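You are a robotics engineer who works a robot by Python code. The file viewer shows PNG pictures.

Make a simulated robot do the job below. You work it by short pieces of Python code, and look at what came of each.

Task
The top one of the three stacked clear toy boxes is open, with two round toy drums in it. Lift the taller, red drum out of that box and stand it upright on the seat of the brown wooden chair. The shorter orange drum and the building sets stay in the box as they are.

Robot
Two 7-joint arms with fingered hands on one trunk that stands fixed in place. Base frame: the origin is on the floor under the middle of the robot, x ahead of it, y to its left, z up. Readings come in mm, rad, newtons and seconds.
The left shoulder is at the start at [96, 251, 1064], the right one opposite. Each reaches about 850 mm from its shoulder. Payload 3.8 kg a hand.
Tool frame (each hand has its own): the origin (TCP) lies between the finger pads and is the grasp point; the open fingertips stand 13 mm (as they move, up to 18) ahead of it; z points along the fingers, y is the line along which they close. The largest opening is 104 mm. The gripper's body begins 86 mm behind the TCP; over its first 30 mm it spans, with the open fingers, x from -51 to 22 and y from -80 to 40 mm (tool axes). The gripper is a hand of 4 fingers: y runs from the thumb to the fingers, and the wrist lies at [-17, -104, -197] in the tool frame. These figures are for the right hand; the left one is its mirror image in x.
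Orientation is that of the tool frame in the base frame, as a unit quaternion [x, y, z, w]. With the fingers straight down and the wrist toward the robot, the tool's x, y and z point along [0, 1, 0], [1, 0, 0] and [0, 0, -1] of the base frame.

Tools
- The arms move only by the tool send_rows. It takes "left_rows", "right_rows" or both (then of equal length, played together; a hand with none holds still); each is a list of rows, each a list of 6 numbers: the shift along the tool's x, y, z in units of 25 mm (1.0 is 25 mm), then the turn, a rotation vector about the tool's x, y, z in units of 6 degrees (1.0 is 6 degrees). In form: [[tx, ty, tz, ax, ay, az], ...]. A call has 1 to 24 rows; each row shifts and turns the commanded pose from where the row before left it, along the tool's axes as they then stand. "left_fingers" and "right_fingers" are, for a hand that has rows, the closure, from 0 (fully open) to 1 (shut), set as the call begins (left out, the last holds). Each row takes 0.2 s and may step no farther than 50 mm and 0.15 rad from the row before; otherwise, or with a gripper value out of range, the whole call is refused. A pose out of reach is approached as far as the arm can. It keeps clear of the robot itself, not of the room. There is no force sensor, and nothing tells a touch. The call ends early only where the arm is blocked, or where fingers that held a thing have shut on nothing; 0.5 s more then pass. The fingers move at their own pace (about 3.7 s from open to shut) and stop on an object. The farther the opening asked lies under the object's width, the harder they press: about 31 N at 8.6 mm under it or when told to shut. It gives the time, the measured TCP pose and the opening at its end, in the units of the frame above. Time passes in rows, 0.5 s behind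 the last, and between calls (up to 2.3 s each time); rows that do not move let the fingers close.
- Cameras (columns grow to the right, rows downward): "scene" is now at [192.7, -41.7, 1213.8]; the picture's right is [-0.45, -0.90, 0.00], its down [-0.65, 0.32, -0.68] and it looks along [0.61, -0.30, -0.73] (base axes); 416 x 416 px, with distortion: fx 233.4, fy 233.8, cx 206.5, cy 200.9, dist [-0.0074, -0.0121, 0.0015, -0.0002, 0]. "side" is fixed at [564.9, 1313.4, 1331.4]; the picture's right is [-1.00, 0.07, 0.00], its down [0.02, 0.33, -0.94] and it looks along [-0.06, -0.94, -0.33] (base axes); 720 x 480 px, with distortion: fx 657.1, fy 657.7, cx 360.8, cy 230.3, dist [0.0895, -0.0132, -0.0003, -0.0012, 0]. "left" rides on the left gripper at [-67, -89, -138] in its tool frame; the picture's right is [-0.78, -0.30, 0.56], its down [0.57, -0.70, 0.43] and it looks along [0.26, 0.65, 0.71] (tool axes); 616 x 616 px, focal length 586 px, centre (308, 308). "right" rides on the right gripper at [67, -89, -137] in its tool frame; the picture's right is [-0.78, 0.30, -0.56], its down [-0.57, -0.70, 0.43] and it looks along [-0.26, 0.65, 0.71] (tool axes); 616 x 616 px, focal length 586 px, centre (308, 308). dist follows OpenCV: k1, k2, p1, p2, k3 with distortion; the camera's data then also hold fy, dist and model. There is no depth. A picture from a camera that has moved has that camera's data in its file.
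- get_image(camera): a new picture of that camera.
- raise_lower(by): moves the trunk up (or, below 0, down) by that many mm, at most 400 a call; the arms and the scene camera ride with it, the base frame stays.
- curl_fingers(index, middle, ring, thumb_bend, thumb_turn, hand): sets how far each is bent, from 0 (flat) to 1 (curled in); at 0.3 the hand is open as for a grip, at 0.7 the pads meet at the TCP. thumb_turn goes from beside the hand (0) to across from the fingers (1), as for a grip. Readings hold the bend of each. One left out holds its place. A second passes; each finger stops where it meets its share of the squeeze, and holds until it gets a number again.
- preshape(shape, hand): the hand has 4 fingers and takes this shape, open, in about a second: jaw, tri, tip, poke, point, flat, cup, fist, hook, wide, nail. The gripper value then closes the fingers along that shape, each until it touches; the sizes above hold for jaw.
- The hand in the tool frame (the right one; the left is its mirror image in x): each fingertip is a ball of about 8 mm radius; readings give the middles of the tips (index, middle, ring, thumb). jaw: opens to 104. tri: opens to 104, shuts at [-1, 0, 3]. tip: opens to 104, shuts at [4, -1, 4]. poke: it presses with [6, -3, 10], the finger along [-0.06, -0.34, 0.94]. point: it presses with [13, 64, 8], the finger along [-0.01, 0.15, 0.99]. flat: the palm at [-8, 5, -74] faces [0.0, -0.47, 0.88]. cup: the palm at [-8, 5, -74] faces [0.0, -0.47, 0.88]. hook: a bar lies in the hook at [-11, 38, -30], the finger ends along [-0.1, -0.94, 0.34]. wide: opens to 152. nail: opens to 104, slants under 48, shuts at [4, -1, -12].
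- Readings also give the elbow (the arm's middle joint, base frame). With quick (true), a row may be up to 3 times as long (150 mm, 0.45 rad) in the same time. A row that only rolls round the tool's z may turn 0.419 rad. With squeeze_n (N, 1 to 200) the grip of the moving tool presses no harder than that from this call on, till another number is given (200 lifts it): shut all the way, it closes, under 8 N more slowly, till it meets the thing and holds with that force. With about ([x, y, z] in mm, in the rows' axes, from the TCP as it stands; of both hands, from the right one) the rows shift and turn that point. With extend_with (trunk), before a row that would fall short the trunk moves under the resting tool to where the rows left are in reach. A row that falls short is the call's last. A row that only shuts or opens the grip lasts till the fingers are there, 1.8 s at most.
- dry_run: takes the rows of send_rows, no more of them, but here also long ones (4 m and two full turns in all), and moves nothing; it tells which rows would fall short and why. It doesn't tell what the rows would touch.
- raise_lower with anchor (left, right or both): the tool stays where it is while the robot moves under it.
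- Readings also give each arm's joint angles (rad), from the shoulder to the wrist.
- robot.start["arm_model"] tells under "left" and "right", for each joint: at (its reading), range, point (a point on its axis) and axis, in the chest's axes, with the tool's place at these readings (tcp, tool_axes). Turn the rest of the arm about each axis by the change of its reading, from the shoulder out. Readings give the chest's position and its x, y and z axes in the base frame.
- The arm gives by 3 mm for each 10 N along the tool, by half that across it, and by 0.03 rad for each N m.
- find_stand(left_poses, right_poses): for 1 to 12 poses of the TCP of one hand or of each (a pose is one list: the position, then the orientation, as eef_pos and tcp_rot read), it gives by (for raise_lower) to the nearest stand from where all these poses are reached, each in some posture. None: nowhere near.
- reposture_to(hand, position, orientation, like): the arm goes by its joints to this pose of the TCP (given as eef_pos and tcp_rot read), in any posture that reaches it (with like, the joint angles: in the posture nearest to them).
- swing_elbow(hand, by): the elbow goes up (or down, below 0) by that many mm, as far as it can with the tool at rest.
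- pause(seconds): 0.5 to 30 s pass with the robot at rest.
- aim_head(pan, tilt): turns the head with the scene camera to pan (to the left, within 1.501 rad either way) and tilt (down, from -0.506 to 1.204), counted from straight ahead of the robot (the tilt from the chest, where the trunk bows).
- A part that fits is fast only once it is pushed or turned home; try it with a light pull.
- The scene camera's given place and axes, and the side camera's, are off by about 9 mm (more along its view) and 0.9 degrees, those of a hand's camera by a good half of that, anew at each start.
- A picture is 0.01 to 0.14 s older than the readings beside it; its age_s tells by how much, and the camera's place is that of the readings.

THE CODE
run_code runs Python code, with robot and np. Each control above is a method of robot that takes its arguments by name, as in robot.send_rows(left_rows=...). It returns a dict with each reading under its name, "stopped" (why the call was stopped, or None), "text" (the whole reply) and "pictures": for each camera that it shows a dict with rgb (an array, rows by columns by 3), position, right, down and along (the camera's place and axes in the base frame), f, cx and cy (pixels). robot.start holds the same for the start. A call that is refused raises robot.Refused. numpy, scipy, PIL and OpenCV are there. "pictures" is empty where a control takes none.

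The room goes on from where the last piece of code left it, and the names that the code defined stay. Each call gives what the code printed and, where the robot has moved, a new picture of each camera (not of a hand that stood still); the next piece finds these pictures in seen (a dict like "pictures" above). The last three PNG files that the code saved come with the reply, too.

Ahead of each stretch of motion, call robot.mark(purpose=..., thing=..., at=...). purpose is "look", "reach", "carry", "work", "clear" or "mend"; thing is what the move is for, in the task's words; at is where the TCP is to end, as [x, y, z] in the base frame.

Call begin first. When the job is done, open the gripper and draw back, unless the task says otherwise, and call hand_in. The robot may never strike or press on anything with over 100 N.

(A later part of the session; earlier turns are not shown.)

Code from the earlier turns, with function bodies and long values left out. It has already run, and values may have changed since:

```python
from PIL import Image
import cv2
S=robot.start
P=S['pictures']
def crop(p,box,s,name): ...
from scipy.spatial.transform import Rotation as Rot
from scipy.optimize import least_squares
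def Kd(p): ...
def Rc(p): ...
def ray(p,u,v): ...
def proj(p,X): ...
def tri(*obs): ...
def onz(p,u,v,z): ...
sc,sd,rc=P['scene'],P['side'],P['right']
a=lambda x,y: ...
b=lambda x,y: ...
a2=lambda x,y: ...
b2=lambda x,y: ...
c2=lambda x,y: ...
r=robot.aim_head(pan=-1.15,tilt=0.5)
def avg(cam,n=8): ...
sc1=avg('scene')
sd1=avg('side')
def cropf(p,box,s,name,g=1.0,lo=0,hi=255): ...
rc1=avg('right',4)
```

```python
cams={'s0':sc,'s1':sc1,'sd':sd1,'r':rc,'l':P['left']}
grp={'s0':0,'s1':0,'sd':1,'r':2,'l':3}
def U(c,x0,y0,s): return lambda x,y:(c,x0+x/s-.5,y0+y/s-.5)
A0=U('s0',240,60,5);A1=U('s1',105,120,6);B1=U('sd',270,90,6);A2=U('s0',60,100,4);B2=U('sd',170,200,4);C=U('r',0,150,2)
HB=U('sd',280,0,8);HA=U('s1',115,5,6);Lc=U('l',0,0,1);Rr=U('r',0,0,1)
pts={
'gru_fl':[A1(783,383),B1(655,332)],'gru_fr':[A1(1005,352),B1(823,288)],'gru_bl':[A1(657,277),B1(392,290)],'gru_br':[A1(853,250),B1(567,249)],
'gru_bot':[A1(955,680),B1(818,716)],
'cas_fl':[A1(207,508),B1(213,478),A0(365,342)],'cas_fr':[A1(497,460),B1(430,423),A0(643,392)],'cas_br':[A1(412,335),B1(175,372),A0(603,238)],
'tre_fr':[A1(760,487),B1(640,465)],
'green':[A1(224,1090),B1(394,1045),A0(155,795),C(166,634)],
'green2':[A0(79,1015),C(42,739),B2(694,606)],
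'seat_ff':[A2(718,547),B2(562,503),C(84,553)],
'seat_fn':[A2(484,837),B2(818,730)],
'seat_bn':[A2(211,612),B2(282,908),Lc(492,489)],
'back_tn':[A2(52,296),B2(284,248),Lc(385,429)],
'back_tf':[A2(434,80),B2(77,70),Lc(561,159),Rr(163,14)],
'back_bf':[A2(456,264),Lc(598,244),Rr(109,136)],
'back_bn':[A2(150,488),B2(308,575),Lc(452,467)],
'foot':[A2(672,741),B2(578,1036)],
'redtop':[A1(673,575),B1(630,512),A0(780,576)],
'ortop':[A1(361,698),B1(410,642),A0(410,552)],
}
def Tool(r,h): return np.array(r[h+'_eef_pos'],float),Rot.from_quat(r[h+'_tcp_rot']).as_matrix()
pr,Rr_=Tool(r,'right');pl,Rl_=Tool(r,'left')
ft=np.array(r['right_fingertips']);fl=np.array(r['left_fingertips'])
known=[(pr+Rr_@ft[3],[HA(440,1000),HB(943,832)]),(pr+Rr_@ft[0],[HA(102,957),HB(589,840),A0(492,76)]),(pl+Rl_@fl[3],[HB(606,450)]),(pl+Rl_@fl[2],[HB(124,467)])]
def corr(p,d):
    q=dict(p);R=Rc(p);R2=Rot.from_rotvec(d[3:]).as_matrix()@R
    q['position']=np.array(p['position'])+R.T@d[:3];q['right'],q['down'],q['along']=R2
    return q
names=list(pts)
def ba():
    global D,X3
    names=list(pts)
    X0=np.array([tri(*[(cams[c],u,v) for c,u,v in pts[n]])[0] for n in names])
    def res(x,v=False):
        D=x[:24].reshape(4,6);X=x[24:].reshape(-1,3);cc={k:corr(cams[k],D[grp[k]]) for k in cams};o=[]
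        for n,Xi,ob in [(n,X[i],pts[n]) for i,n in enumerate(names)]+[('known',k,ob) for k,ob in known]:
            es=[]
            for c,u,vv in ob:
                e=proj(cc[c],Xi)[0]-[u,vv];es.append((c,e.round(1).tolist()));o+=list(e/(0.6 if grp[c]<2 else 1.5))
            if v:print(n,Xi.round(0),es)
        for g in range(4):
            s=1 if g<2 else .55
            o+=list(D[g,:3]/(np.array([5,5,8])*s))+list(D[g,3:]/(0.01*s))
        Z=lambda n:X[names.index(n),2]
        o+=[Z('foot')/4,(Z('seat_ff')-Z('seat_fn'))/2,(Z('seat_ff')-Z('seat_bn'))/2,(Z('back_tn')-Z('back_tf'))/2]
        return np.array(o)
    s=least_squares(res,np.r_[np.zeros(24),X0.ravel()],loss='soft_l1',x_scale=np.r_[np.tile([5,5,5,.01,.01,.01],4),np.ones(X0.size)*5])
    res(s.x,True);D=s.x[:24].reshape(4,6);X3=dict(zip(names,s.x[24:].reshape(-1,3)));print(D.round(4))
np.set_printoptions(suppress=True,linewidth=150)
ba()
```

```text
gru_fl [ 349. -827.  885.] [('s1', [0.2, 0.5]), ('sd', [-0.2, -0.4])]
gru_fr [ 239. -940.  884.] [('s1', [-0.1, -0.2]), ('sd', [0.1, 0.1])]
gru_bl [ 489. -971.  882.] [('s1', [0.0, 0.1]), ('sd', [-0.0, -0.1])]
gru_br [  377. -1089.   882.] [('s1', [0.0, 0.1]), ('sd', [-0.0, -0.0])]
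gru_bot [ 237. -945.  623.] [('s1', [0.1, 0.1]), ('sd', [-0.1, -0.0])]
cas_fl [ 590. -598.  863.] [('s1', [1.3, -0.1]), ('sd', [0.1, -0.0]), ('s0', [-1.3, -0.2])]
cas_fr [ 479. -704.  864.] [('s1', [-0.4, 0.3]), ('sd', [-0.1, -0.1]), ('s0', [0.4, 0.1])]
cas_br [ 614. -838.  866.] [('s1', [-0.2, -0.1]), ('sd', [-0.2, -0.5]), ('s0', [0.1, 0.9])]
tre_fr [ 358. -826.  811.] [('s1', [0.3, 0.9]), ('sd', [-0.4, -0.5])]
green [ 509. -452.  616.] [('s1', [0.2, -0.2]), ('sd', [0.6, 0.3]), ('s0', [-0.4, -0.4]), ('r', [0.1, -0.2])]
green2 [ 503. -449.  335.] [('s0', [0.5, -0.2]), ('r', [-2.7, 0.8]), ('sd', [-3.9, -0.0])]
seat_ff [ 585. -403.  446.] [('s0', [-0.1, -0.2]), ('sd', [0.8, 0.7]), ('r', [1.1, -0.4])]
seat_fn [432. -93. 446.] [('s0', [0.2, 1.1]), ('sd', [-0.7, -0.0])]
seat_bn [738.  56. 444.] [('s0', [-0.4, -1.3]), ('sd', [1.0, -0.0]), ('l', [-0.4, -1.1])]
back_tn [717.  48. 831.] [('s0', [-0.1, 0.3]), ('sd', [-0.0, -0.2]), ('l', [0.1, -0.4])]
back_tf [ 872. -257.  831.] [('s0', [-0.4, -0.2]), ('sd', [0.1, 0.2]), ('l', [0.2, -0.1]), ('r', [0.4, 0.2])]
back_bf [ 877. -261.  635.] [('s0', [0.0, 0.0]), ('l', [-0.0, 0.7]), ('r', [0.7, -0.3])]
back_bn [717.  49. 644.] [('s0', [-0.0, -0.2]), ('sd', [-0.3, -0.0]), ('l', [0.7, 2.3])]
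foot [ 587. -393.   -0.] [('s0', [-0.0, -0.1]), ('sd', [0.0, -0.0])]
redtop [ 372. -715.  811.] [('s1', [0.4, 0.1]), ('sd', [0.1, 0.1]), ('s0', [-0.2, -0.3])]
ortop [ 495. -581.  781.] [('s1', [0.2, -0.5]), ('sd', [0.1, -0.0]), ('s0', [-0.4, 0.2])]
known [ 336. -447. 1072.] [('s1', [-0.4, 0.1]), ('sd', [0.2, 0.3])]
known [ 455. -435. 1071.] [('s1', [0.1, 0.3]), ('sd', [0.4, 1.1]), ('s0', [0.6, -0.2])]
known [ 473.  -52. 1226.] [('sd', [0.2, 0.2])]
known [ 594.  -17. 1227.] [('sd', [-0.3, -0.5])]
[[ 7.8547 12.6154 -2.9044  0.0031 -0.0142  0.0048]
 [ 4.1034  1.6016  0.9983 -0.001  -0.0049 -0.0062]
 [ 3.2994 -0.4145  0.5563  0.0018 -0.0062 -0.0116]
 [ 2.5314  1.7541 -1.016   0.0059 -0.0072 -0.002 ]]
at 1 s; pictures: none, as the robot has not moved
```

```python
pts.pop('green2');ba()
cc={k:corr(cams[k],D[grp[k]]) for k in cams}
edges={'front':[A1(232,446),A1(350,426),A1(460,407),A1(745,355),C(632,480),C(667,575),B1(930,175),B1(480,275)],
'back':[A1(130,183),A1(600,142),A1(850,119),B1(80,167),B1(300,130),B1(540,90)],
'left':[B1(60,240),B1(200,265),B1(310,282),C(830,326),C(700,345)],
'right':[B1(610,88),B1(850,115),B1(990,132),A1(950,142)]}
O=X3['redtop'].copy()
def resb(x):
    th,z,f,bk,l,rr=x;u=np.array([np.cos(th),np.sin(th),0]);v=np.array([np.sin(th),-np.cos(th),0]);o=[]
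    for k,obs in edges.items():
        n,t,d={'front':(v,u,f),'back':(v,u,bk),'left':(u,v,l),'right':(u,v,rr)}[k]
        p0=np.array([O[0],O[1],z])+n*d
        for c,uu,vv in obs:
            oo,rr_=ray(cc[c],uu,vv);N=np.cross(t,p0-oo);N/=np.linalg.norm(N);o.append(N@rr_*cc[c]['f']/(1 if c!='r' else 2))
    return np.array(o)
s=least_squares(resb,[.78,960,-90,300,280,-280],x_scale=[.01,5,5,5,5,5]);print(s.x,s.fun.round(1));BX=s.x
th=BX[0];ub=np.array([np.cos(th),np.sin(th),0]);vb=np.array([np.sin(th),-np.cos(th),0])
for n in X3: print(n,round((X3[n]-O)@ub),round((X3[n]-O)@vb),round(X3[n][2]))
g2=onz(cc['sd'],*B1(1075,760)[1:],X3['green'][2]);print('green far',(g2-O)@ub,(g2-O)@vb)
def circ(c,r,z): 
    t=np.linspace(0,2*np.pi,60);return np.c_[c[0]+r*np.cos(t),c[1]+r*np.sin(t),np.full(60,z)]
def seg(*ps): return np.vstack([np.linspace(a,b,12) for a,b in zip(ps[:-1],ps[1:])])
Bp=lambda u,v,z:np.array([O[0],O[1],z])+u*ub+v*vb
rim=seg(Bp(BX[4],BX[2],BX[1]),Bp(BX[5],BX[2],BX[1]),Bp(BX[5],BX[3],BX[1]),Bp(BX[4],BX[3],BX[1]),Bp(BX[4],BX[2],BX[1]))
def over(p,box,s,name,curves,g=.8,lo=0,hi=220):
    im=cropf(p,box,s,name,g,lo,hi).copy()
    for cv in curves:
        cv=np.atleast_2d(cv);cv=cv[(cv-p['position'])@np.array(p['along'])>20]
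        if not len(cv):continue
        q=((proj(p,cv)+.5-box[:2])*s).round().astype(np.int32)
        if len(q)==1: cv2.circle(im,tuple(int(a) for a in q[0]),4,(0,255,0),1)
        else: cv2.polylines(im,[q],False,(0,255,255),1)
    Image.fromarray(im).save(name)
cur=[rim,circ(O,55,811),circ(O,55,622),circ(X3['ortop'],60,781),circ(X3['ortop'],60,622)]
over(cc['s1'],(105,120,295,310),6,'a.png',cur);over(cc['sd'],(270,90,460,280),6,'b.png',cur);over(cc['r'],(0,150,616,616),2,'c.png',cur)
```

```text
gru_fl [ 349. -826.  885.] [('s1', [0.2, 0.5]), ('sd', [-0.2, -0.3])]
gru_fr [ 239. -939.  884.] [('s1', [-0.1, -0.2]), ('sd', [0.1, 0.1])]
gru_bl [ 488. -970.  882.] [('s1', [0.0, 0.1]), ('sd', [-0.0, -0.1])]
gru_br [  377. -1088.   882.] [('s1', [0.0, 0.0]), ('sd', [-0.0, -0.0])]
gru_bot [ 237. -944.  624.] [('s1', [0.1, 0.1]), ('sd', [-0.1, -0.1])]
cas_fl [ 590. -598.  863.] [('s1', [1.4, -0.1]), ('sd', [0.1, -0.0]), ('s0', [-1.2, -0.2])]
cas_fr [ 479. -703.  864.] [('s1', [-0.4, 0.3]), ('sd', [-0.1, -0.1]), ('s0', [0.4, 0.1])]
cas_br [ 613. -838.  866.] [('s1', [-0.2, -0.0]), ('sd', [-0.2, -0.5]), ('s0', [0.2, 1.0])]
tre_fr [ 358. -826.  811.] [('s1', [0.3, 0.9]), ('sd', [-0.4, -0.5])]
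green [ 510. -453.  616.] [('s1', [0.3, -0.4]), ('sd', [0.2, 0.3]), ('s0', [-0.3, -0.6]), ('r', [-0.6, 0.1])]
seat_ff [ 586. -405.  445.] [('s0', [0.1, -0.5]), ('sd', [0.3, 0.5]), ('r', [0.2, -0.2])]
seat_fn [432. -93. 446.] [('s0', [0.2, 1.2]), ('sd', [-0.7, 0.0])]
seat_bn [738.  55. 443.] [('s0', [-0.4, -1.2]), ('sd', [0.9, -0.0]), ('l', [-0.4, -1.0])]
back_tn [717.  48. 831.] [('s0', [-0.1, 0.3]), ('sd', [-0.0, -0.2]), ('l', [0.1, -0.5])]
back_tf [ 872. -257.  831.] [('s0', [-0.4, -0.1]), ('sd', [0.1, 0.1]), ('l', [0.2, 0.1]), ('r', [0.5, 0.2])]
back_bf [ 878. -262.  635.] [('s0', [0.1, 0.1]), ('l', [-0.0, 0.4]), ('r', [0.4, -0.2])]
back_bn [716.  49. 644.] [('s0', [-0.0, -0.2]), ('sd', [-0.3, -0.1]), ('l', [0.7, 2.4])]
foot [ 586. -393.   -0.] [('s0', [-0.0, 0.0]), ('sd', [-0.0, -0.0])]
redtop [ 372. -714.  811.] [('s1', [0.4, 0.1]), ('sd', [0.1, 0.1]), ('s0', [-0.2, -0.3])]
ortop [ 495. -581.  781.] [('s1', [0.2, -0.4]), ('sd', [0.0, -0.0]), ('s0', [-0.4, 0.2])]
known [ 336. -447. 1072.] [('s1', [-0.4, 0.1]), ('sd', [0.1, 0.4])]
known [ 455. -435. 1071.] [('s1', [0.1, 0.3]), ('sd', [0.4, 1.1]), ('s0', [0.6, -0.3])]
known [ 473.  -52. 1226.] [('sd', [0.2, 0.2])]
known [ 594.  -17. 1227.] [('sd', [-0.2, -0.5])]
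[[ 7.7297 12.5035 -2.7629  0.0033 -0.0144  0.0046]
 [ 3.7176  1.5024  0.9967 -0.001  -0.0053 -0.0056]
 [ 1.6181 -0.2114  1.0585  0.0001 -0.0102 -0.0075]
 [ 2.5837  1.8259 -0.9151  0.006  -0.0073 -0.0017]]
[   0.78955955  976.26781197  -78.86242576  289.15444904  267.8966322  -295.65666758] [ 1.2  0.9  0.6 -0.7 -0.3 -0.1 -0.3 -0.5 -0.2  0.3  0.3 -0.3 -0.1  0.1 -0.1 -0.  -0.3 -0.3  0.3  0.1 -0.2 -0.1  0.1]
gru_fl -95 63 885
gru_fr -253 64 884
gru_bl -100 263 882
gru_br -262 267 882
gru_bot -259 66 624
cas_fl 236 73 863
cas_fr 83 68 864
cas_br 82 259 866
tre_fr -89 68 811
green 283 -86 616
seat_ff 371 -66 445
seat_fn 483 -395 446
seat_bn 804 -282 443
back_tn 785 -292 831
back_tf 677 33 831
back_bf 678 40 635
back_bn 784 -293 644
foot 379 -74 0
redtop 0 0 811
ortop 181 -7 781
green far -305.92550816201936 -87.44799006805222
at 1 s; pictures: a.png, b.png, c.png
```

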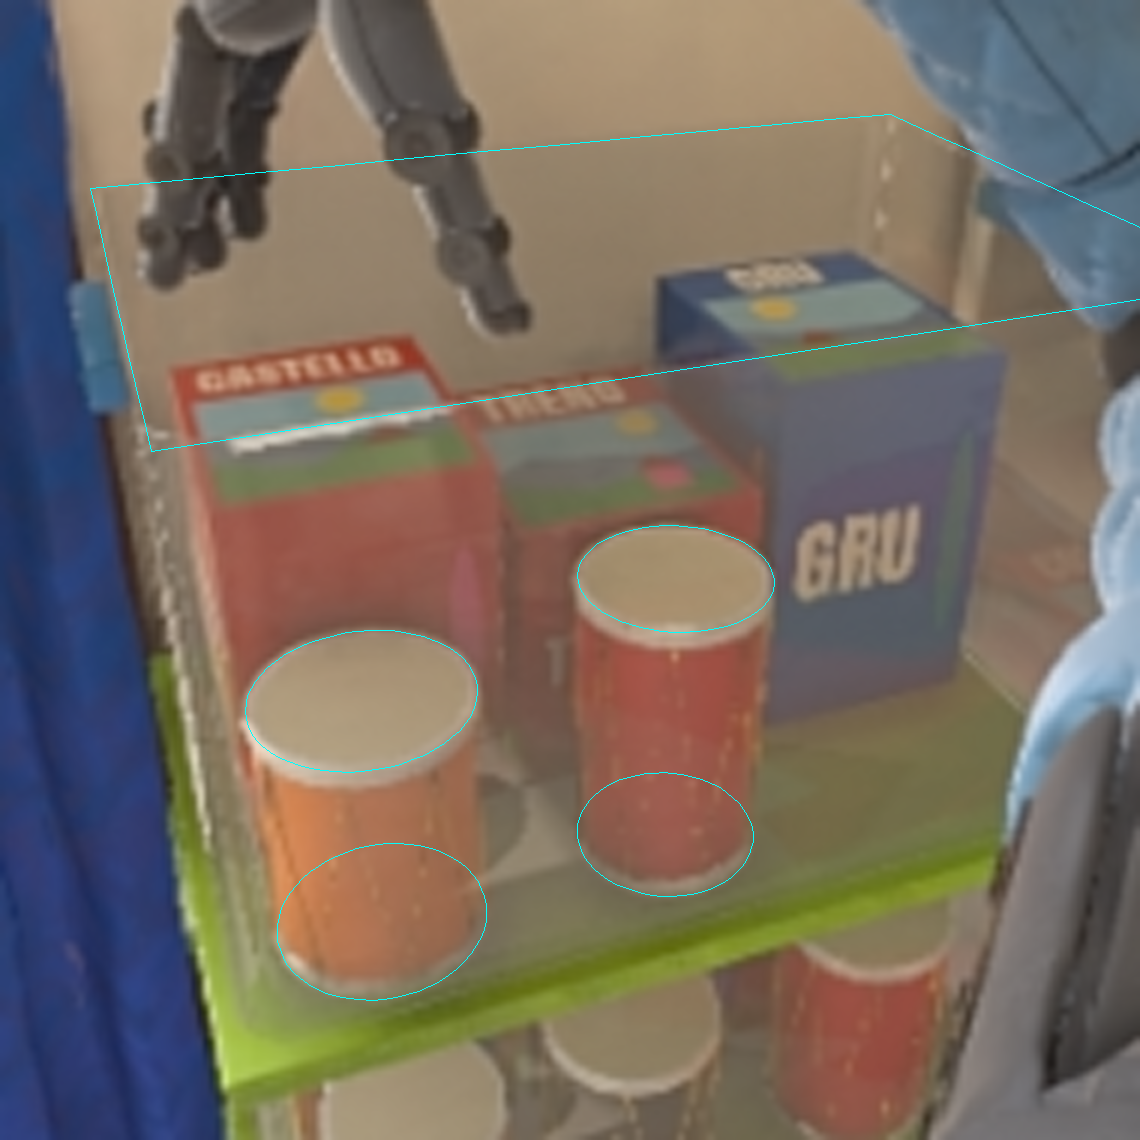

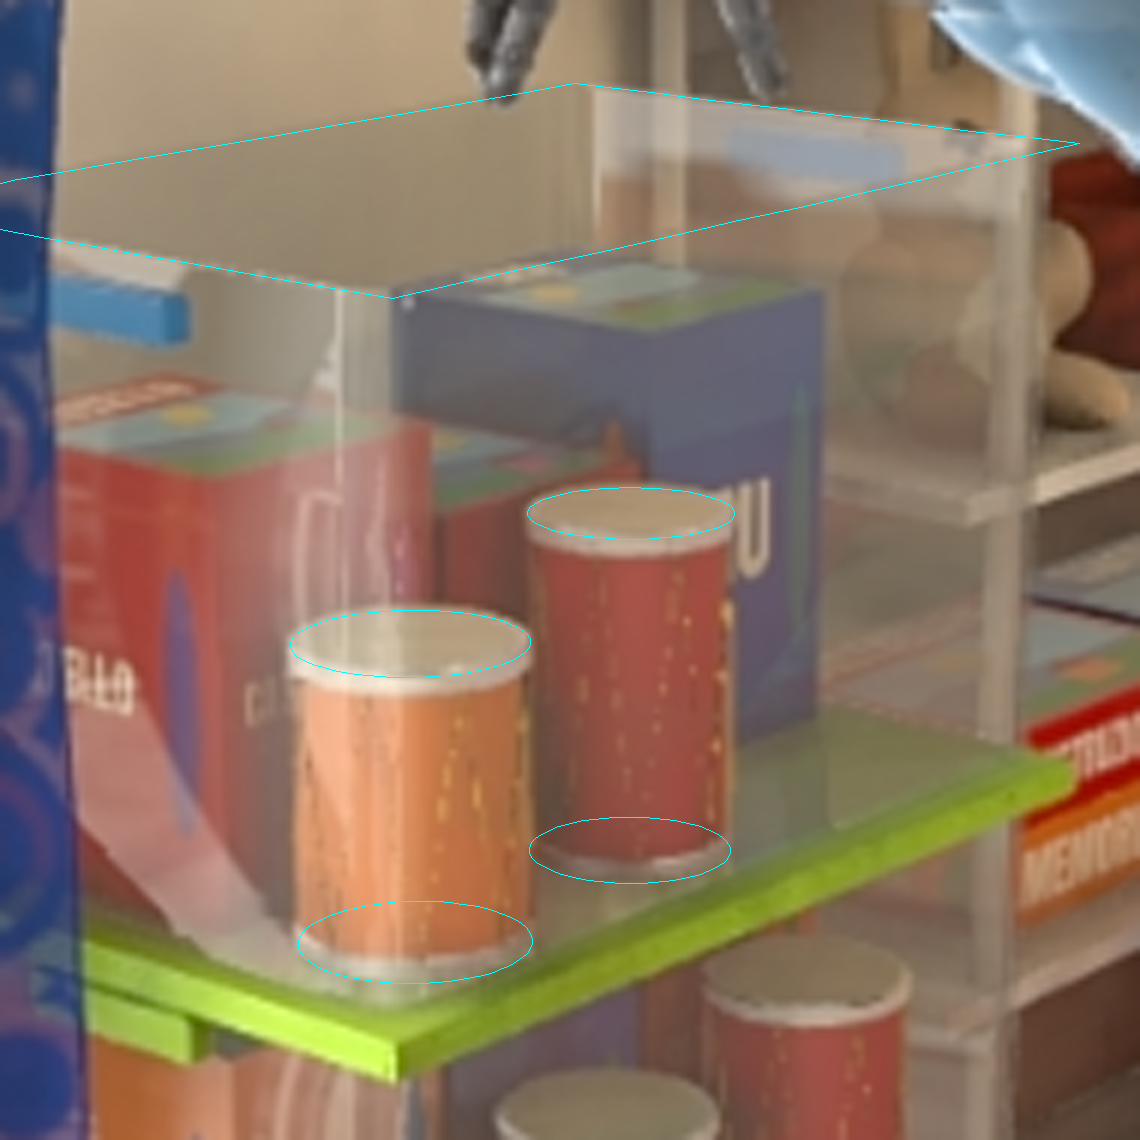

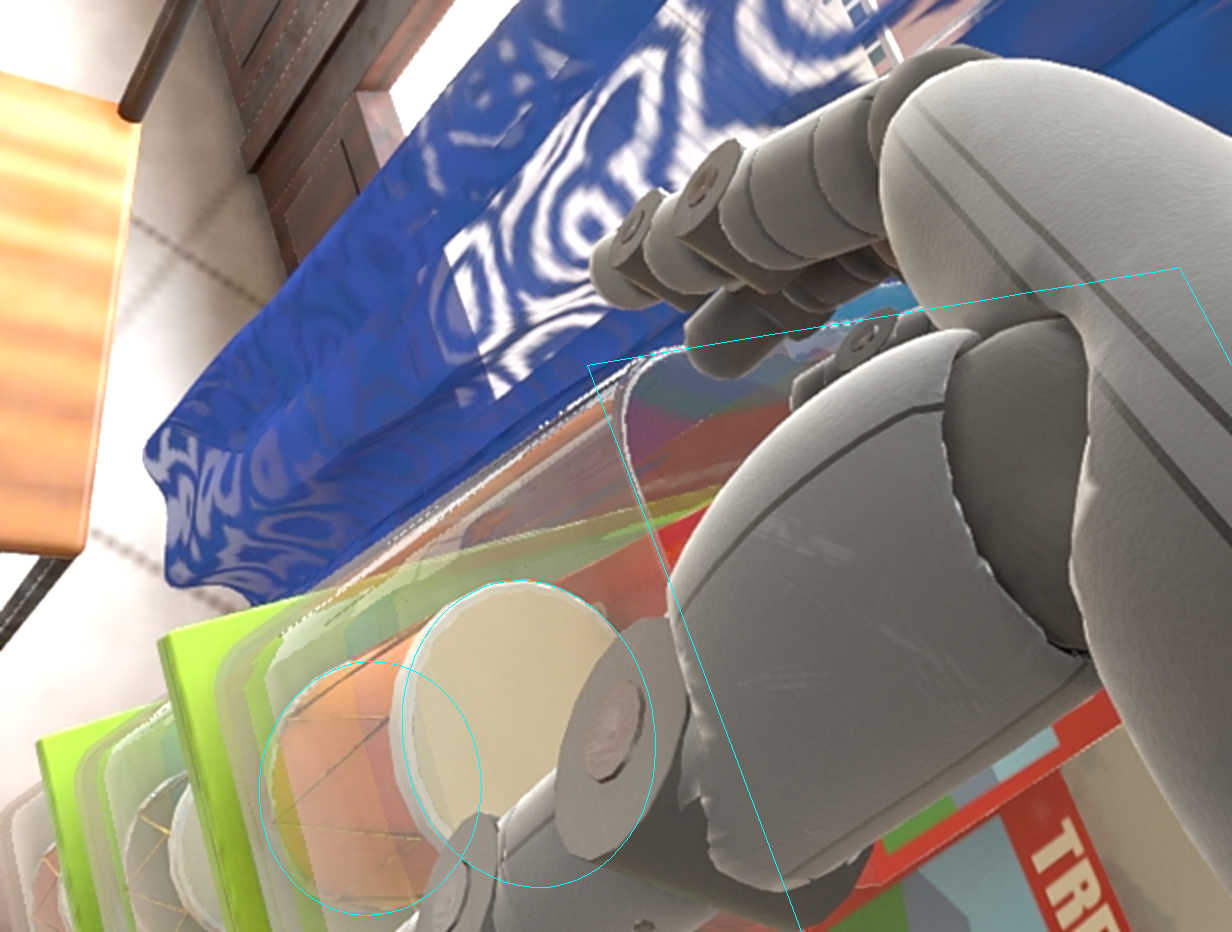

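```python
AM=S['arm_model']['right'];q0=np.array(AM['at']);lim=np.array(AM['range']);JP=np.array(AM['point']);JA=np.array(AM['axis']);JA/=np.linalg.norm(JA,axis=1)[:,None]
def rotm(a,t):
    K=np.array([[0,-a[2],a[1]],[a[2],0,-a[0]],[-a[1],a[0],0]]);return np.eye(3)+np.sin(t)*K+(1-np.cos(t))*K@K
def fk(q,ch):
    R=ch[1].copy();t=ch[0].copy();ps=[];ax=[]
    for i in range(7):
        ps.append(R@JP[i]+t);ax.append(R@JA[i]);Ri=rotm(JA[i],q[i]-q0[i]);t=t+R@(JP[i]-Ri@JP[i]);R=R@Ri
    return R@np.array(AM['tcp'])+t,R@np.array(AM['tool_axes']).T,np.array(ps),np.array(ax)
chest=lambda r:(np.array(r['chest position'],float),np.array(r['chest axes'],float).T)
ch0=chest(r);qn=np.array(r['right_joint angles'])
p_,R_,ps,ax=fk(qn,ch0);print(p_,R_.round(3),ps.round(0),sep='\n')
def Rt(psi,tx=0,ty=0):
    psi=np.radians(psi);y=np.array([np.cos(psi),np.sin(psi),0]);z=np.array([0,0,-1.]);x=np.cross(y,z)
    return np.c_[x,y,z]@Rot.from_rotvec(np.radians([tx,ty,0])).as_matrix()
pose=lambda p,R:list(map(float,p))+Rot.from_matrix(R).as_quat().tolist()
for psi in (67,45,-135,-145,-155):
    print(psi,robot.find_stand(right_poses=[pose([372,-714,792],Rt(psi))])['text'],robot.find_stand(right_poses=[pose([372,-714,1170],Rt(psi))])['text'])
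for x,z in ((800,850),(850,850),(900,800),(950,780),(1000,750),(700,1300),(650,1400),(600,1500),(500,1700)):
    print(x,z,robot.find_stand(right_poses=[pose([x,-234,z],Rt(0))])['text'])
```

```text
[ 392.60790454 -445.49909311 1076.23615906]
[[-0.001  1.     0.001]
 [ 1.     0.001  0.   ]
 [ 0.     0.001 -1.   ]]
[[  97. -182. 1064.]
 [  97. -251. 1064.]
 [  98. -347. 1054.]
 [ 118. -574. 1053.]
 [ 179. -556. 1130.]
 [ 288. -463. 1273.]
 [ 321. -462. 1229.]]
67 by: None by: None
45 by: -100.0 by: None
-135 by: -100.0 by: 200.0
-145 by: -100.0 by: 200.0
-155 by: -200.0 by: 200.0
800 850 by: -200.0
850 850 by: -200.0
900 800 by: None
950 780 by: None
1000 750 by: None
700 1300 by: 400.0
650 1400 by: 500.0
600 1500 by: 500.0
500 1700 by: 500.0
at 1 s; pictures: scene, side
```

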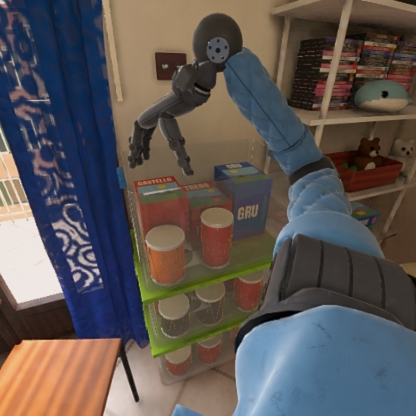

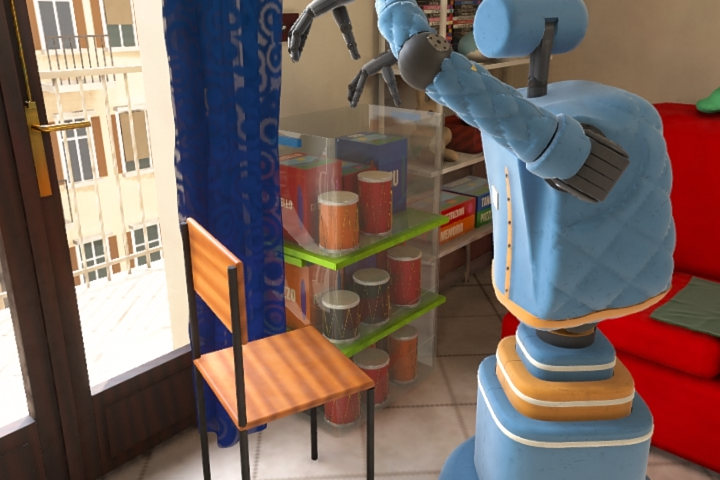

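```python
def ik(p,R,ch,q,n=60,clip=True):
    q=q.copy()
    for it in range(n):
        pp,RR,ps,ax=fk(q,ch)
        e=np.r_[(p-pp)/300,Rot.from_matrix(R@RR.T).as_rotvec()]
        if np.linalg.norm(e)<1e-3:return q,True
        J=np.vstack([np.cross(ax,pp-ps).T/300,ax.T])
        dq=J.T@np.linalg.solve(J@J.T+1e-3*np.eye(6),e);dq*=min(1,.4/np.abs(dq).max());q+=dq
        if clip:q=np.clip(q,lim[:,0],lim[:,1])
    return q,False
def rimd(pts_):
    d=np.atleast_2d(pts_)-O;v=d@vb-(-77);z=np.atleast_2d(pts_)[:,2]-976
    return np.hypot(v,np.maximum(z,0))
def armclear(ps):
    return min(rimd(np.linspace(ps[3],ps[5],40)).min(),rimd(np.linspace(ps[1],ps[3],20)).min())
rng=np.random.default_rng(0)
def sols(p,R,ch,N=60):
    out=[]
    for i in range(N):
        q,ok=ik(np.array(p,float),R,ch,rng.uniform(lim[:,0],lim[:,1]))
        if ok:
            ps=fk(q,ch)[2];out.append((armclear(ps),q,ps))
    out.sort(key=lambda a:-a[0]);return out
for psi in (45,-135,-145):
    so=sols([372,-714,792],Rt(psi),ch0);print(psi,len(so))
    for c,q,ps in so[:40:3]:print(round(c),q.round(2),ps[3].round(),ps[5].round())
def rows_between(p0,R0,p1,R1):
    return np.r_[R0.T@(np.array(p1)-p0)/25,np.degrees(Rot.from_matrix(R0.T@R1).as_rotvec())/6].tolist()
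def torows(p0,R0,path):
    rows=[]
    for p,R in path: rows.append(rows_between(p0,R0,p,R));p0,R0=np.array(p,float),R
    return rows
p0,R0=Tool(r,'right')
d=robot.dry_run(right_rows=torows(p0,R0,[([385,-590,1060],Rt(-70)),([372,-714,1020],Rt(-140)),([372,-714,900],Rt(-140)),([372,-714,792],Rt(-140))]));print(d.keys(),d['text'])
```

```text
45 25
55 [-0.92  2.14 -0.78  0.81  0.98  1.47  0.81] [ 246. -534. 1111.] [ 310. -800.  989.]
52 [ 2.07  0.93  2.21  0.81 -1.89 -1.58 -2.38] [ 268. -524. 1097.] [ 310. -800.  988.]
36 [1.72 0.82 1.86 0.81 1.86 1.85 0.75] [ 295. -506. 1045.] [ 310. -800.  989.]
33 [ 2.42  1.56 -2.57  0.81  2.48 -1.38 -1.73] [ 126. -573. 1055.] [ 310. -800.  989.]
33 [-0.68  1.57  0.54  0.81 -0.66  1.38  1.42] [ 126. -573. 1054.] [ 310. -800.  989.]
33 [-1.15  1.57  1.01  0.81  2.47 -1.38 -1.72] [ 126. -573. 1054.] [ 310. -800.  989.]
33 [ 0.6   1.57 -0.73  0.81 -0.68  1.38  1.42] [ 125. -573. 1053.] [ 310. -800.  989.]
24 [1.55 0.8  1.69 0.81 2.17 1.97 0.81] [ 296. -502. 1015.] [ 310. -800.  989.]
2 [ 0.52  1.08  0.65  0.81  1.19 -1.89 -1.59] [ 161. -544.  943.] [ 310. -800.  989.]
-135 38
52 [ 2.44  0.64  2.57  1.41 -0.76  0.82 -1.04] [ 309. -456. 1198.] [ 434. -628.  989.]
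51 [-0.74  2.56 -0.63  1.41 -0.63  0.77 -1.11] [ 322. -444. 1196.] [ 434. -628.  989.]
50 [ 2.29  0.47  2.38  1.41 -0.29  0.7  -1.33] [ 351. -415. 1181.] [ 434. -628.  989.]
37 [-0.49  1.76  0.27  1.41 -1.84  1.6  -0.81] [ 162. -566. 1097.] [ 434. -628.  989.]
33 [ 2.44  1.45 -2.57  1.41 -1.93  1.68 -0.84] [ 154. -569. 1077.] [ 434. -628.  989.]
30 [-1.15  1.65  1.1   1.41  1.14 -1.74  2.28] [ 150. -571. 1061.] [ 434. -628.  989.]
28 [ 1.74  1.5  -1.77  1.41 -2.03  1.76 -0.87] [ 148. -571. 1056.] [ 434. -628.  989.]
27 [ 1.73  0.17  1.76  1.41 -2.1  -0.96  0.99] [ 409. -336. 1045.] [ 434. -628.  989.]
16 [ 0.46  1.38 -0.27  1.41  0.87 -1.92  2.16] [ 142. -566. 1005.] [ 434. -628.  989.]
3 [ 1.39  0.17  1.39  1.41  1.5   1.3  -2.27] [ 389. -335.  952.] [ 434. -628.  988.]
1 [ 0.94  0.37  0.9   1.41  2.09  1.81 -2.15] [ 307. -390.  860.] [ 434. -628.  988.]
0 [ 0.81  0.49  0.74  1.41 -0.81 -1.95  1.1 ] [ 271. -420.  849.] [ 434. -628.  989.]
0 [ 0.83  0.46  0.77  1.41 -0.86 -1.93  1.08] [ 278. -414.  850.] [ 434. -628.  989.]
-145 35
61 [-0.67  2.37 -0.42  1.3  -0.88  1.05 -0.88] [ 286. -484. 1186.] [ 448. -640.  989.]
61 [-0.77  2.51 -0.57  1.3   2.55 -0.94  2.11] [ 318. -455. 1184.] [ 448. -640.  988.]
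53 [ 2.06  0.35  2.16  1.3  -2.86 -0.87  1.58] [ 384. -385. 1131.] [ 448. -640.  989.]
46 [-0.61  1.85  0.29  1.3  -1.66  1.59 -0.71] [ 187. -559. 1110.] [ 448. -640.  989.]
41 [ 2.37  1.37 -2.57  1.3   1.36 -1.69  2.42] [ 176. -564. 1087.] [ 448. -640.  989.]
37 [ 2.17  1.42 -2.3   1.3  -1.86  1.74 -0.74] [ 171. -566. 1073.] [ 448. -640.  989.]
35 [-1.15  1.71  1.07  1.3   1.24 -1.78  2.39] [ 168. -567. 1065.] [ 448. -640.  989.]
35 [ 1.99  1.43 -2.07  1.3  -1.9   1.78 -0.75] [ 168. -567. 1065.] [ 448. -640.  989.]
32 [ 1.75  0.22  1.78  1.3   0.93  1.07 -1.91] [ 405. -350. 1049.] [ 448. -640.  988.]
26 [ 1.11  1.43 -1.04  1.3  -2.07  1.89 -0.8 ] [ 161. -567. 1032.] [ 448. -640.  989.]
2 [ 1.09  0.34  1.01  1.3   1.87  1.75 -2.03] [ 336. -381.  889.] [ 448. -640.  988.]
1 [ 1.16  0.3   1.09  1.3  -1.37 -1.68  1.09] [ 349. -372.  900.] [ 448. -640.  989.]
dict_keys(['stopped', 'text', 'right hand would fall short', 'right fingertips at the last pose, as now bent (base frame)', 'pictures']) right hand would fall short: row 1, 2, 3, 4 (row 1: joint 1, 6 at its end (1 is at the shoulder); short by 27.0 mm and 0.227 rad; another posture of the arm reaches the last pose; with extend_with the robot looks for a place from which the rows are in reach)
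right fingertips at the last pose, as now bent (base frame): [[333.0, -760.0, 791.0], [318.0, -743.0, 790.0], [303.0, -724.0, 794.0], [417.0, -675.0, 793.0]]
at 1 s; pictures: scene, side
```

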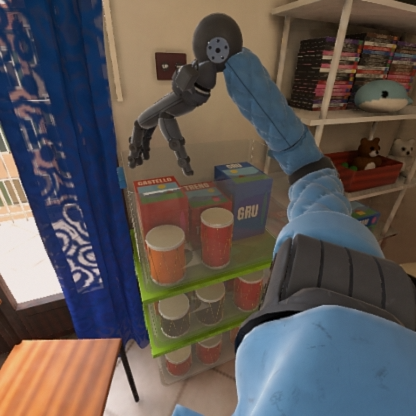

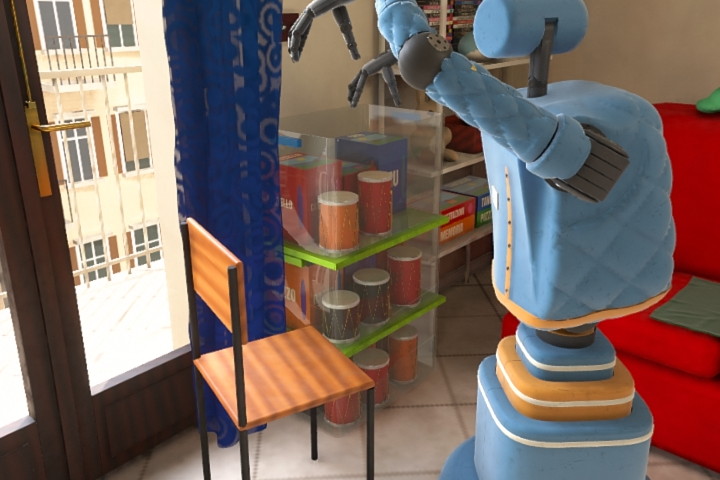

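```python
import time
t=time.time()
def wpose(w,R): return np.array(w,float)-R@np.array([-17,-104,-197.])
Rf=Rt(0,-30)
print(Rf@[0,.6,.8])
for z in (860,1060,1260,1460,1600):
    out=[]
    for x in (560,600,640,680,720,760,800,840):
        out.append((x,robot.find_stand(right_poses=[pose(wpose([x,-251,z],Rf),Rf)])['by']))
    print(z,out,round(time.time()-t))
    if time.time()-t>100:break
for w in ([700,-251,1060],[730,-251,1060],[760,-251,1000],[680,-251,1400]):
    print(w,robot.dry_run(right_rows=torows(p0,R0,[(wpose(w,Rf),Rf)]))['right hand would fall short'])
```

```text
[ 0.91961524  0.         -0.39282032]
860 [(560, -100.0), (600, -100.0), (640, -200.0), (680, -200.0), (720, -200.0), (760, -200.0), (800, None), (840, None)] 1
1060 [(560, 0.0), (600, -100.0), (640, -200.0), (680, -200.0), (720, -200.0), (760, None), (800, None), (840, None)] 1
1260 [(560, 0.0), (600, 0.0), (640, 0.0), (680, None), (720, None), (760, None), (800, None), (840, None)] 2
1460 [(560, 300.0), (600, 300.0), (640, None), (680, None), (720, None), (760, None), (800, None), (840, None)] 2
1600 [(560, 500.0), (600, 500.0), (640, None), (680, None), (720, None), (760, None), (800, None), (840, None)] 3
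Traceback (most recent call last):
  File "code10", line 14, in <module>
    print(w,robot.dry_run(right_rows=torows(p0,R0,[(wpose(w,Rf),Rf)]))['right hand would fall short'])
            ~~~~~~~~~~~~~~~~~~~~~~~~~~~~~~~~~~~~~~~~~~~~~~~~~~~~~~~~~~^^^^^^^^^^^^^^^^^^^^^^^^^^^^^^^
KeyError: 'right hand would fall short'
at 1 s; pictures: scene, side
```

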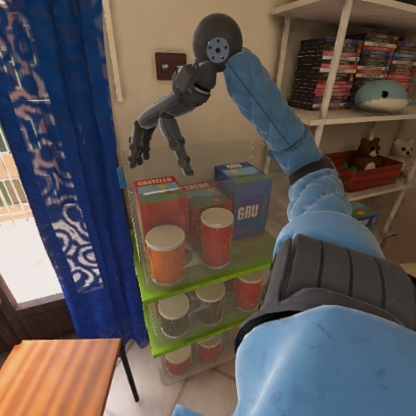

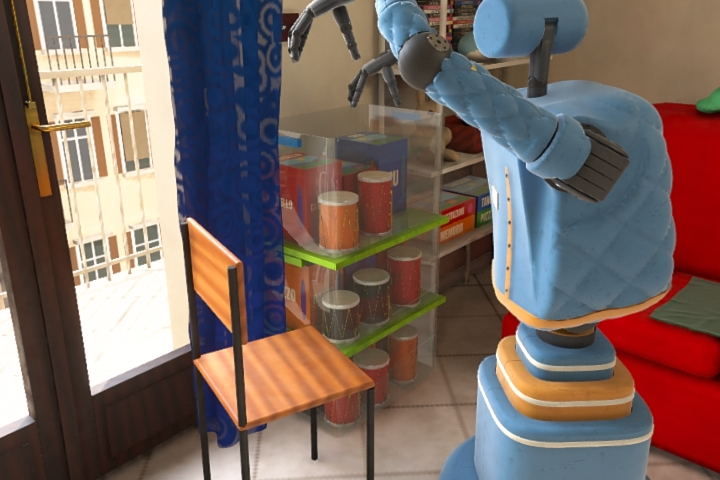

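```python
env=[]
for z in range(500,1900,60):
    lo,hi=300,850;bb=None
    for i in range(8):
        m=(lo+hi)/2;b_=robot.find_stand(right_poses=[pose(wpose([m,-251,z],Rf),Rf)])['by']
        if b_ is None:hi=m
        else:lo=m;bb=b_
    env.append((z,round(lo),bb))
print(env)
for q4 in (.035,.1,.2,.3,.4,.6):
    q=q0.copy();q[3]=q4;ps=fk(q,ch0)[2];print(q4,np.linalg.norm(ps[5]-ps[1]))
```

```text
[(500, 654, -200.0), (560, 695, -200.0), (620, 728, -200.0), (680, 749, -200.0), (740, 766, -200.0), (800, 775, -200.0), (860, 777, -200.0), (920, 775, -200.0), (980, 766, -200.0), (1040, 749, -200.0), (1100, 728, -200.0), (1160, 695, -100.0), (1220, 670, -100.0), (1280, 646, 0.0), (1340, 629, 100.0), (1400, 618, 300.0), (1460, 612, 300.0), (1520, 609, 400.0), (1580, 612, 500.0), (1640, 607, 500.0), (1700, 596, 500.0), (1760, 579, 500.0), (1820, 556, 500.0), (1880, 523, 500.0)]
0.035 620.9343531647183
0.1 622.1763458249258
0.2 622.8057269158792
0.3 621.8808208202249
0.4 619.4039412635751
0.6 609.8229959110022
at 1 s; pictures: scene, side
```

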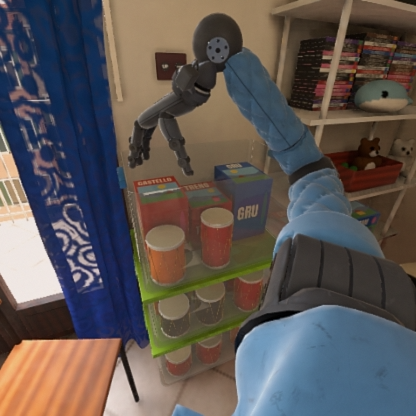

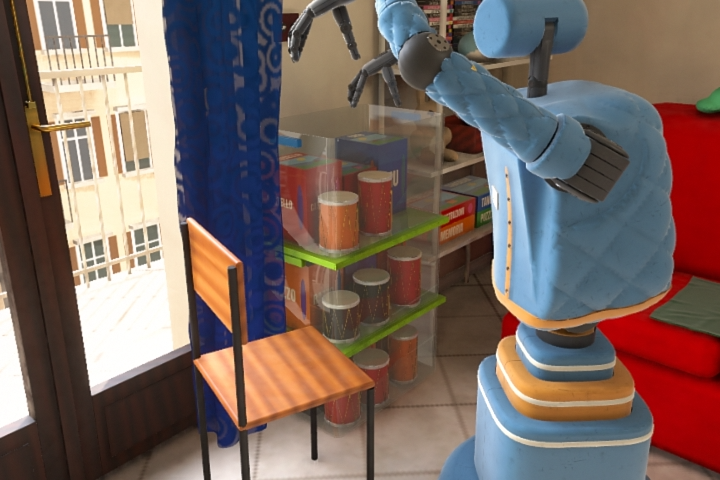

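```python
def handsph(op=104):
    k=(op-104)/2;dz=-k*.5;H=[]
    for x,z in ((12,3),(-11,4),(-35-k*.15,0)):
        H+=[(x,60+k,z+dz,8.5),(x,61+k*.7,z-20+dz,10),(x*1.08,59+k*.45,z-47+dz*.7,12),(x*1.05,45+k*.2,z-72,11),(x,28,-93,13)]
    H+=[(8,-5,-104,15),(-15,-5,-106,16),(-36,-5,-104,15),(8,-35,-118,15),(-36,-35,-118,15),(-17,-55,-130,30),(-17,-72,-153,36),(-17,-104,-197,36),(70,-96,-145,19),(40,-85,-145,12)]
    H+=[(0,-60-k,1+dz,8.5),(0,-51-k*.75,-21+dz*.75,10),(0,-41-k*.5,-47+dz*.5,13),(0,-28-k*.2,-78,16)]
    return np.array(H,float)
def sphcurves(cam,C,Rr):
    out=[];t=np.linspace(0,2*np.pi,24)
    for c,r_ in zip(C,Rr):
        n=c-cam['position'];n/=np.linalg.norm(n);a_=np.cross(n,[0,0,1]);a_/=np.linalg.norm(a_);b_=np.cross(n,a_)
        out.append(c+r_*(np.outer(np.cos(t),a_)+np.outer(np.sin(t),b_)))
    return out
H=handsph();p_,R_,ps,ax=fk(qn,ch0)
sarm=np.arange(50,300,30.);Cc=np.vstack([p0+H[:,:3]@R0.T,ps[5]+(p0-p_)-np.outer(sarm,ax[4])]);Rr2=np.r_[H[:,3],np.full(len(sarm),35)]
over(cc['s1'],(115,5,365,245),5,'a.png',sphcurves(cc['s1'],Cc,Rr2))
Hl=H*[-1,1,1,1]
over(cc['sd'],(280,0,420,120),8,'b.png',sphcurves(cc['sd'],np.vstack([p0+H[:,:3]@R0.T,pl+Hl[:,:3]@Rl_.T]),np.r_[H[:,3],H[:,3]]))
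T=lambda *o:tri(*[(cc[c],u,v) for c,u,v in o])
print(T(A2(755,616),B2(380,915),C(172,585)),T(A2(755,616),C(172,585)),T(B2(215,990),C(147,455)))
for o in (A2(755,616),A2(790,595),B2(380,915),B2(215,990),B2(120,935),C(172,585),C(147,455)):print(onz(cc[o[0]],o[1],o[2],30))
```

```text
(array([ 727. , -541.3,   23.5]), [62.0, 21.2, 45.0]) (array([ 630.8, -485.6,  244.5]), [38.0, 38.0]) (array([ 855. , -413.5,   41.2]), [6.0, 6.0])
[ 681.5 -583.2   30. ]
[ 687.7 -648.4   30. ]
[ 743.8 -515.2   30. ]
[ 863.6 -432.8   30. ]
[ 947.2 -508.7   30. ]
[ 751.3 -503.9   30. ]
[ 853.7 -412.8   30. ]
at 1 s; pictures: a.png, b.png
```

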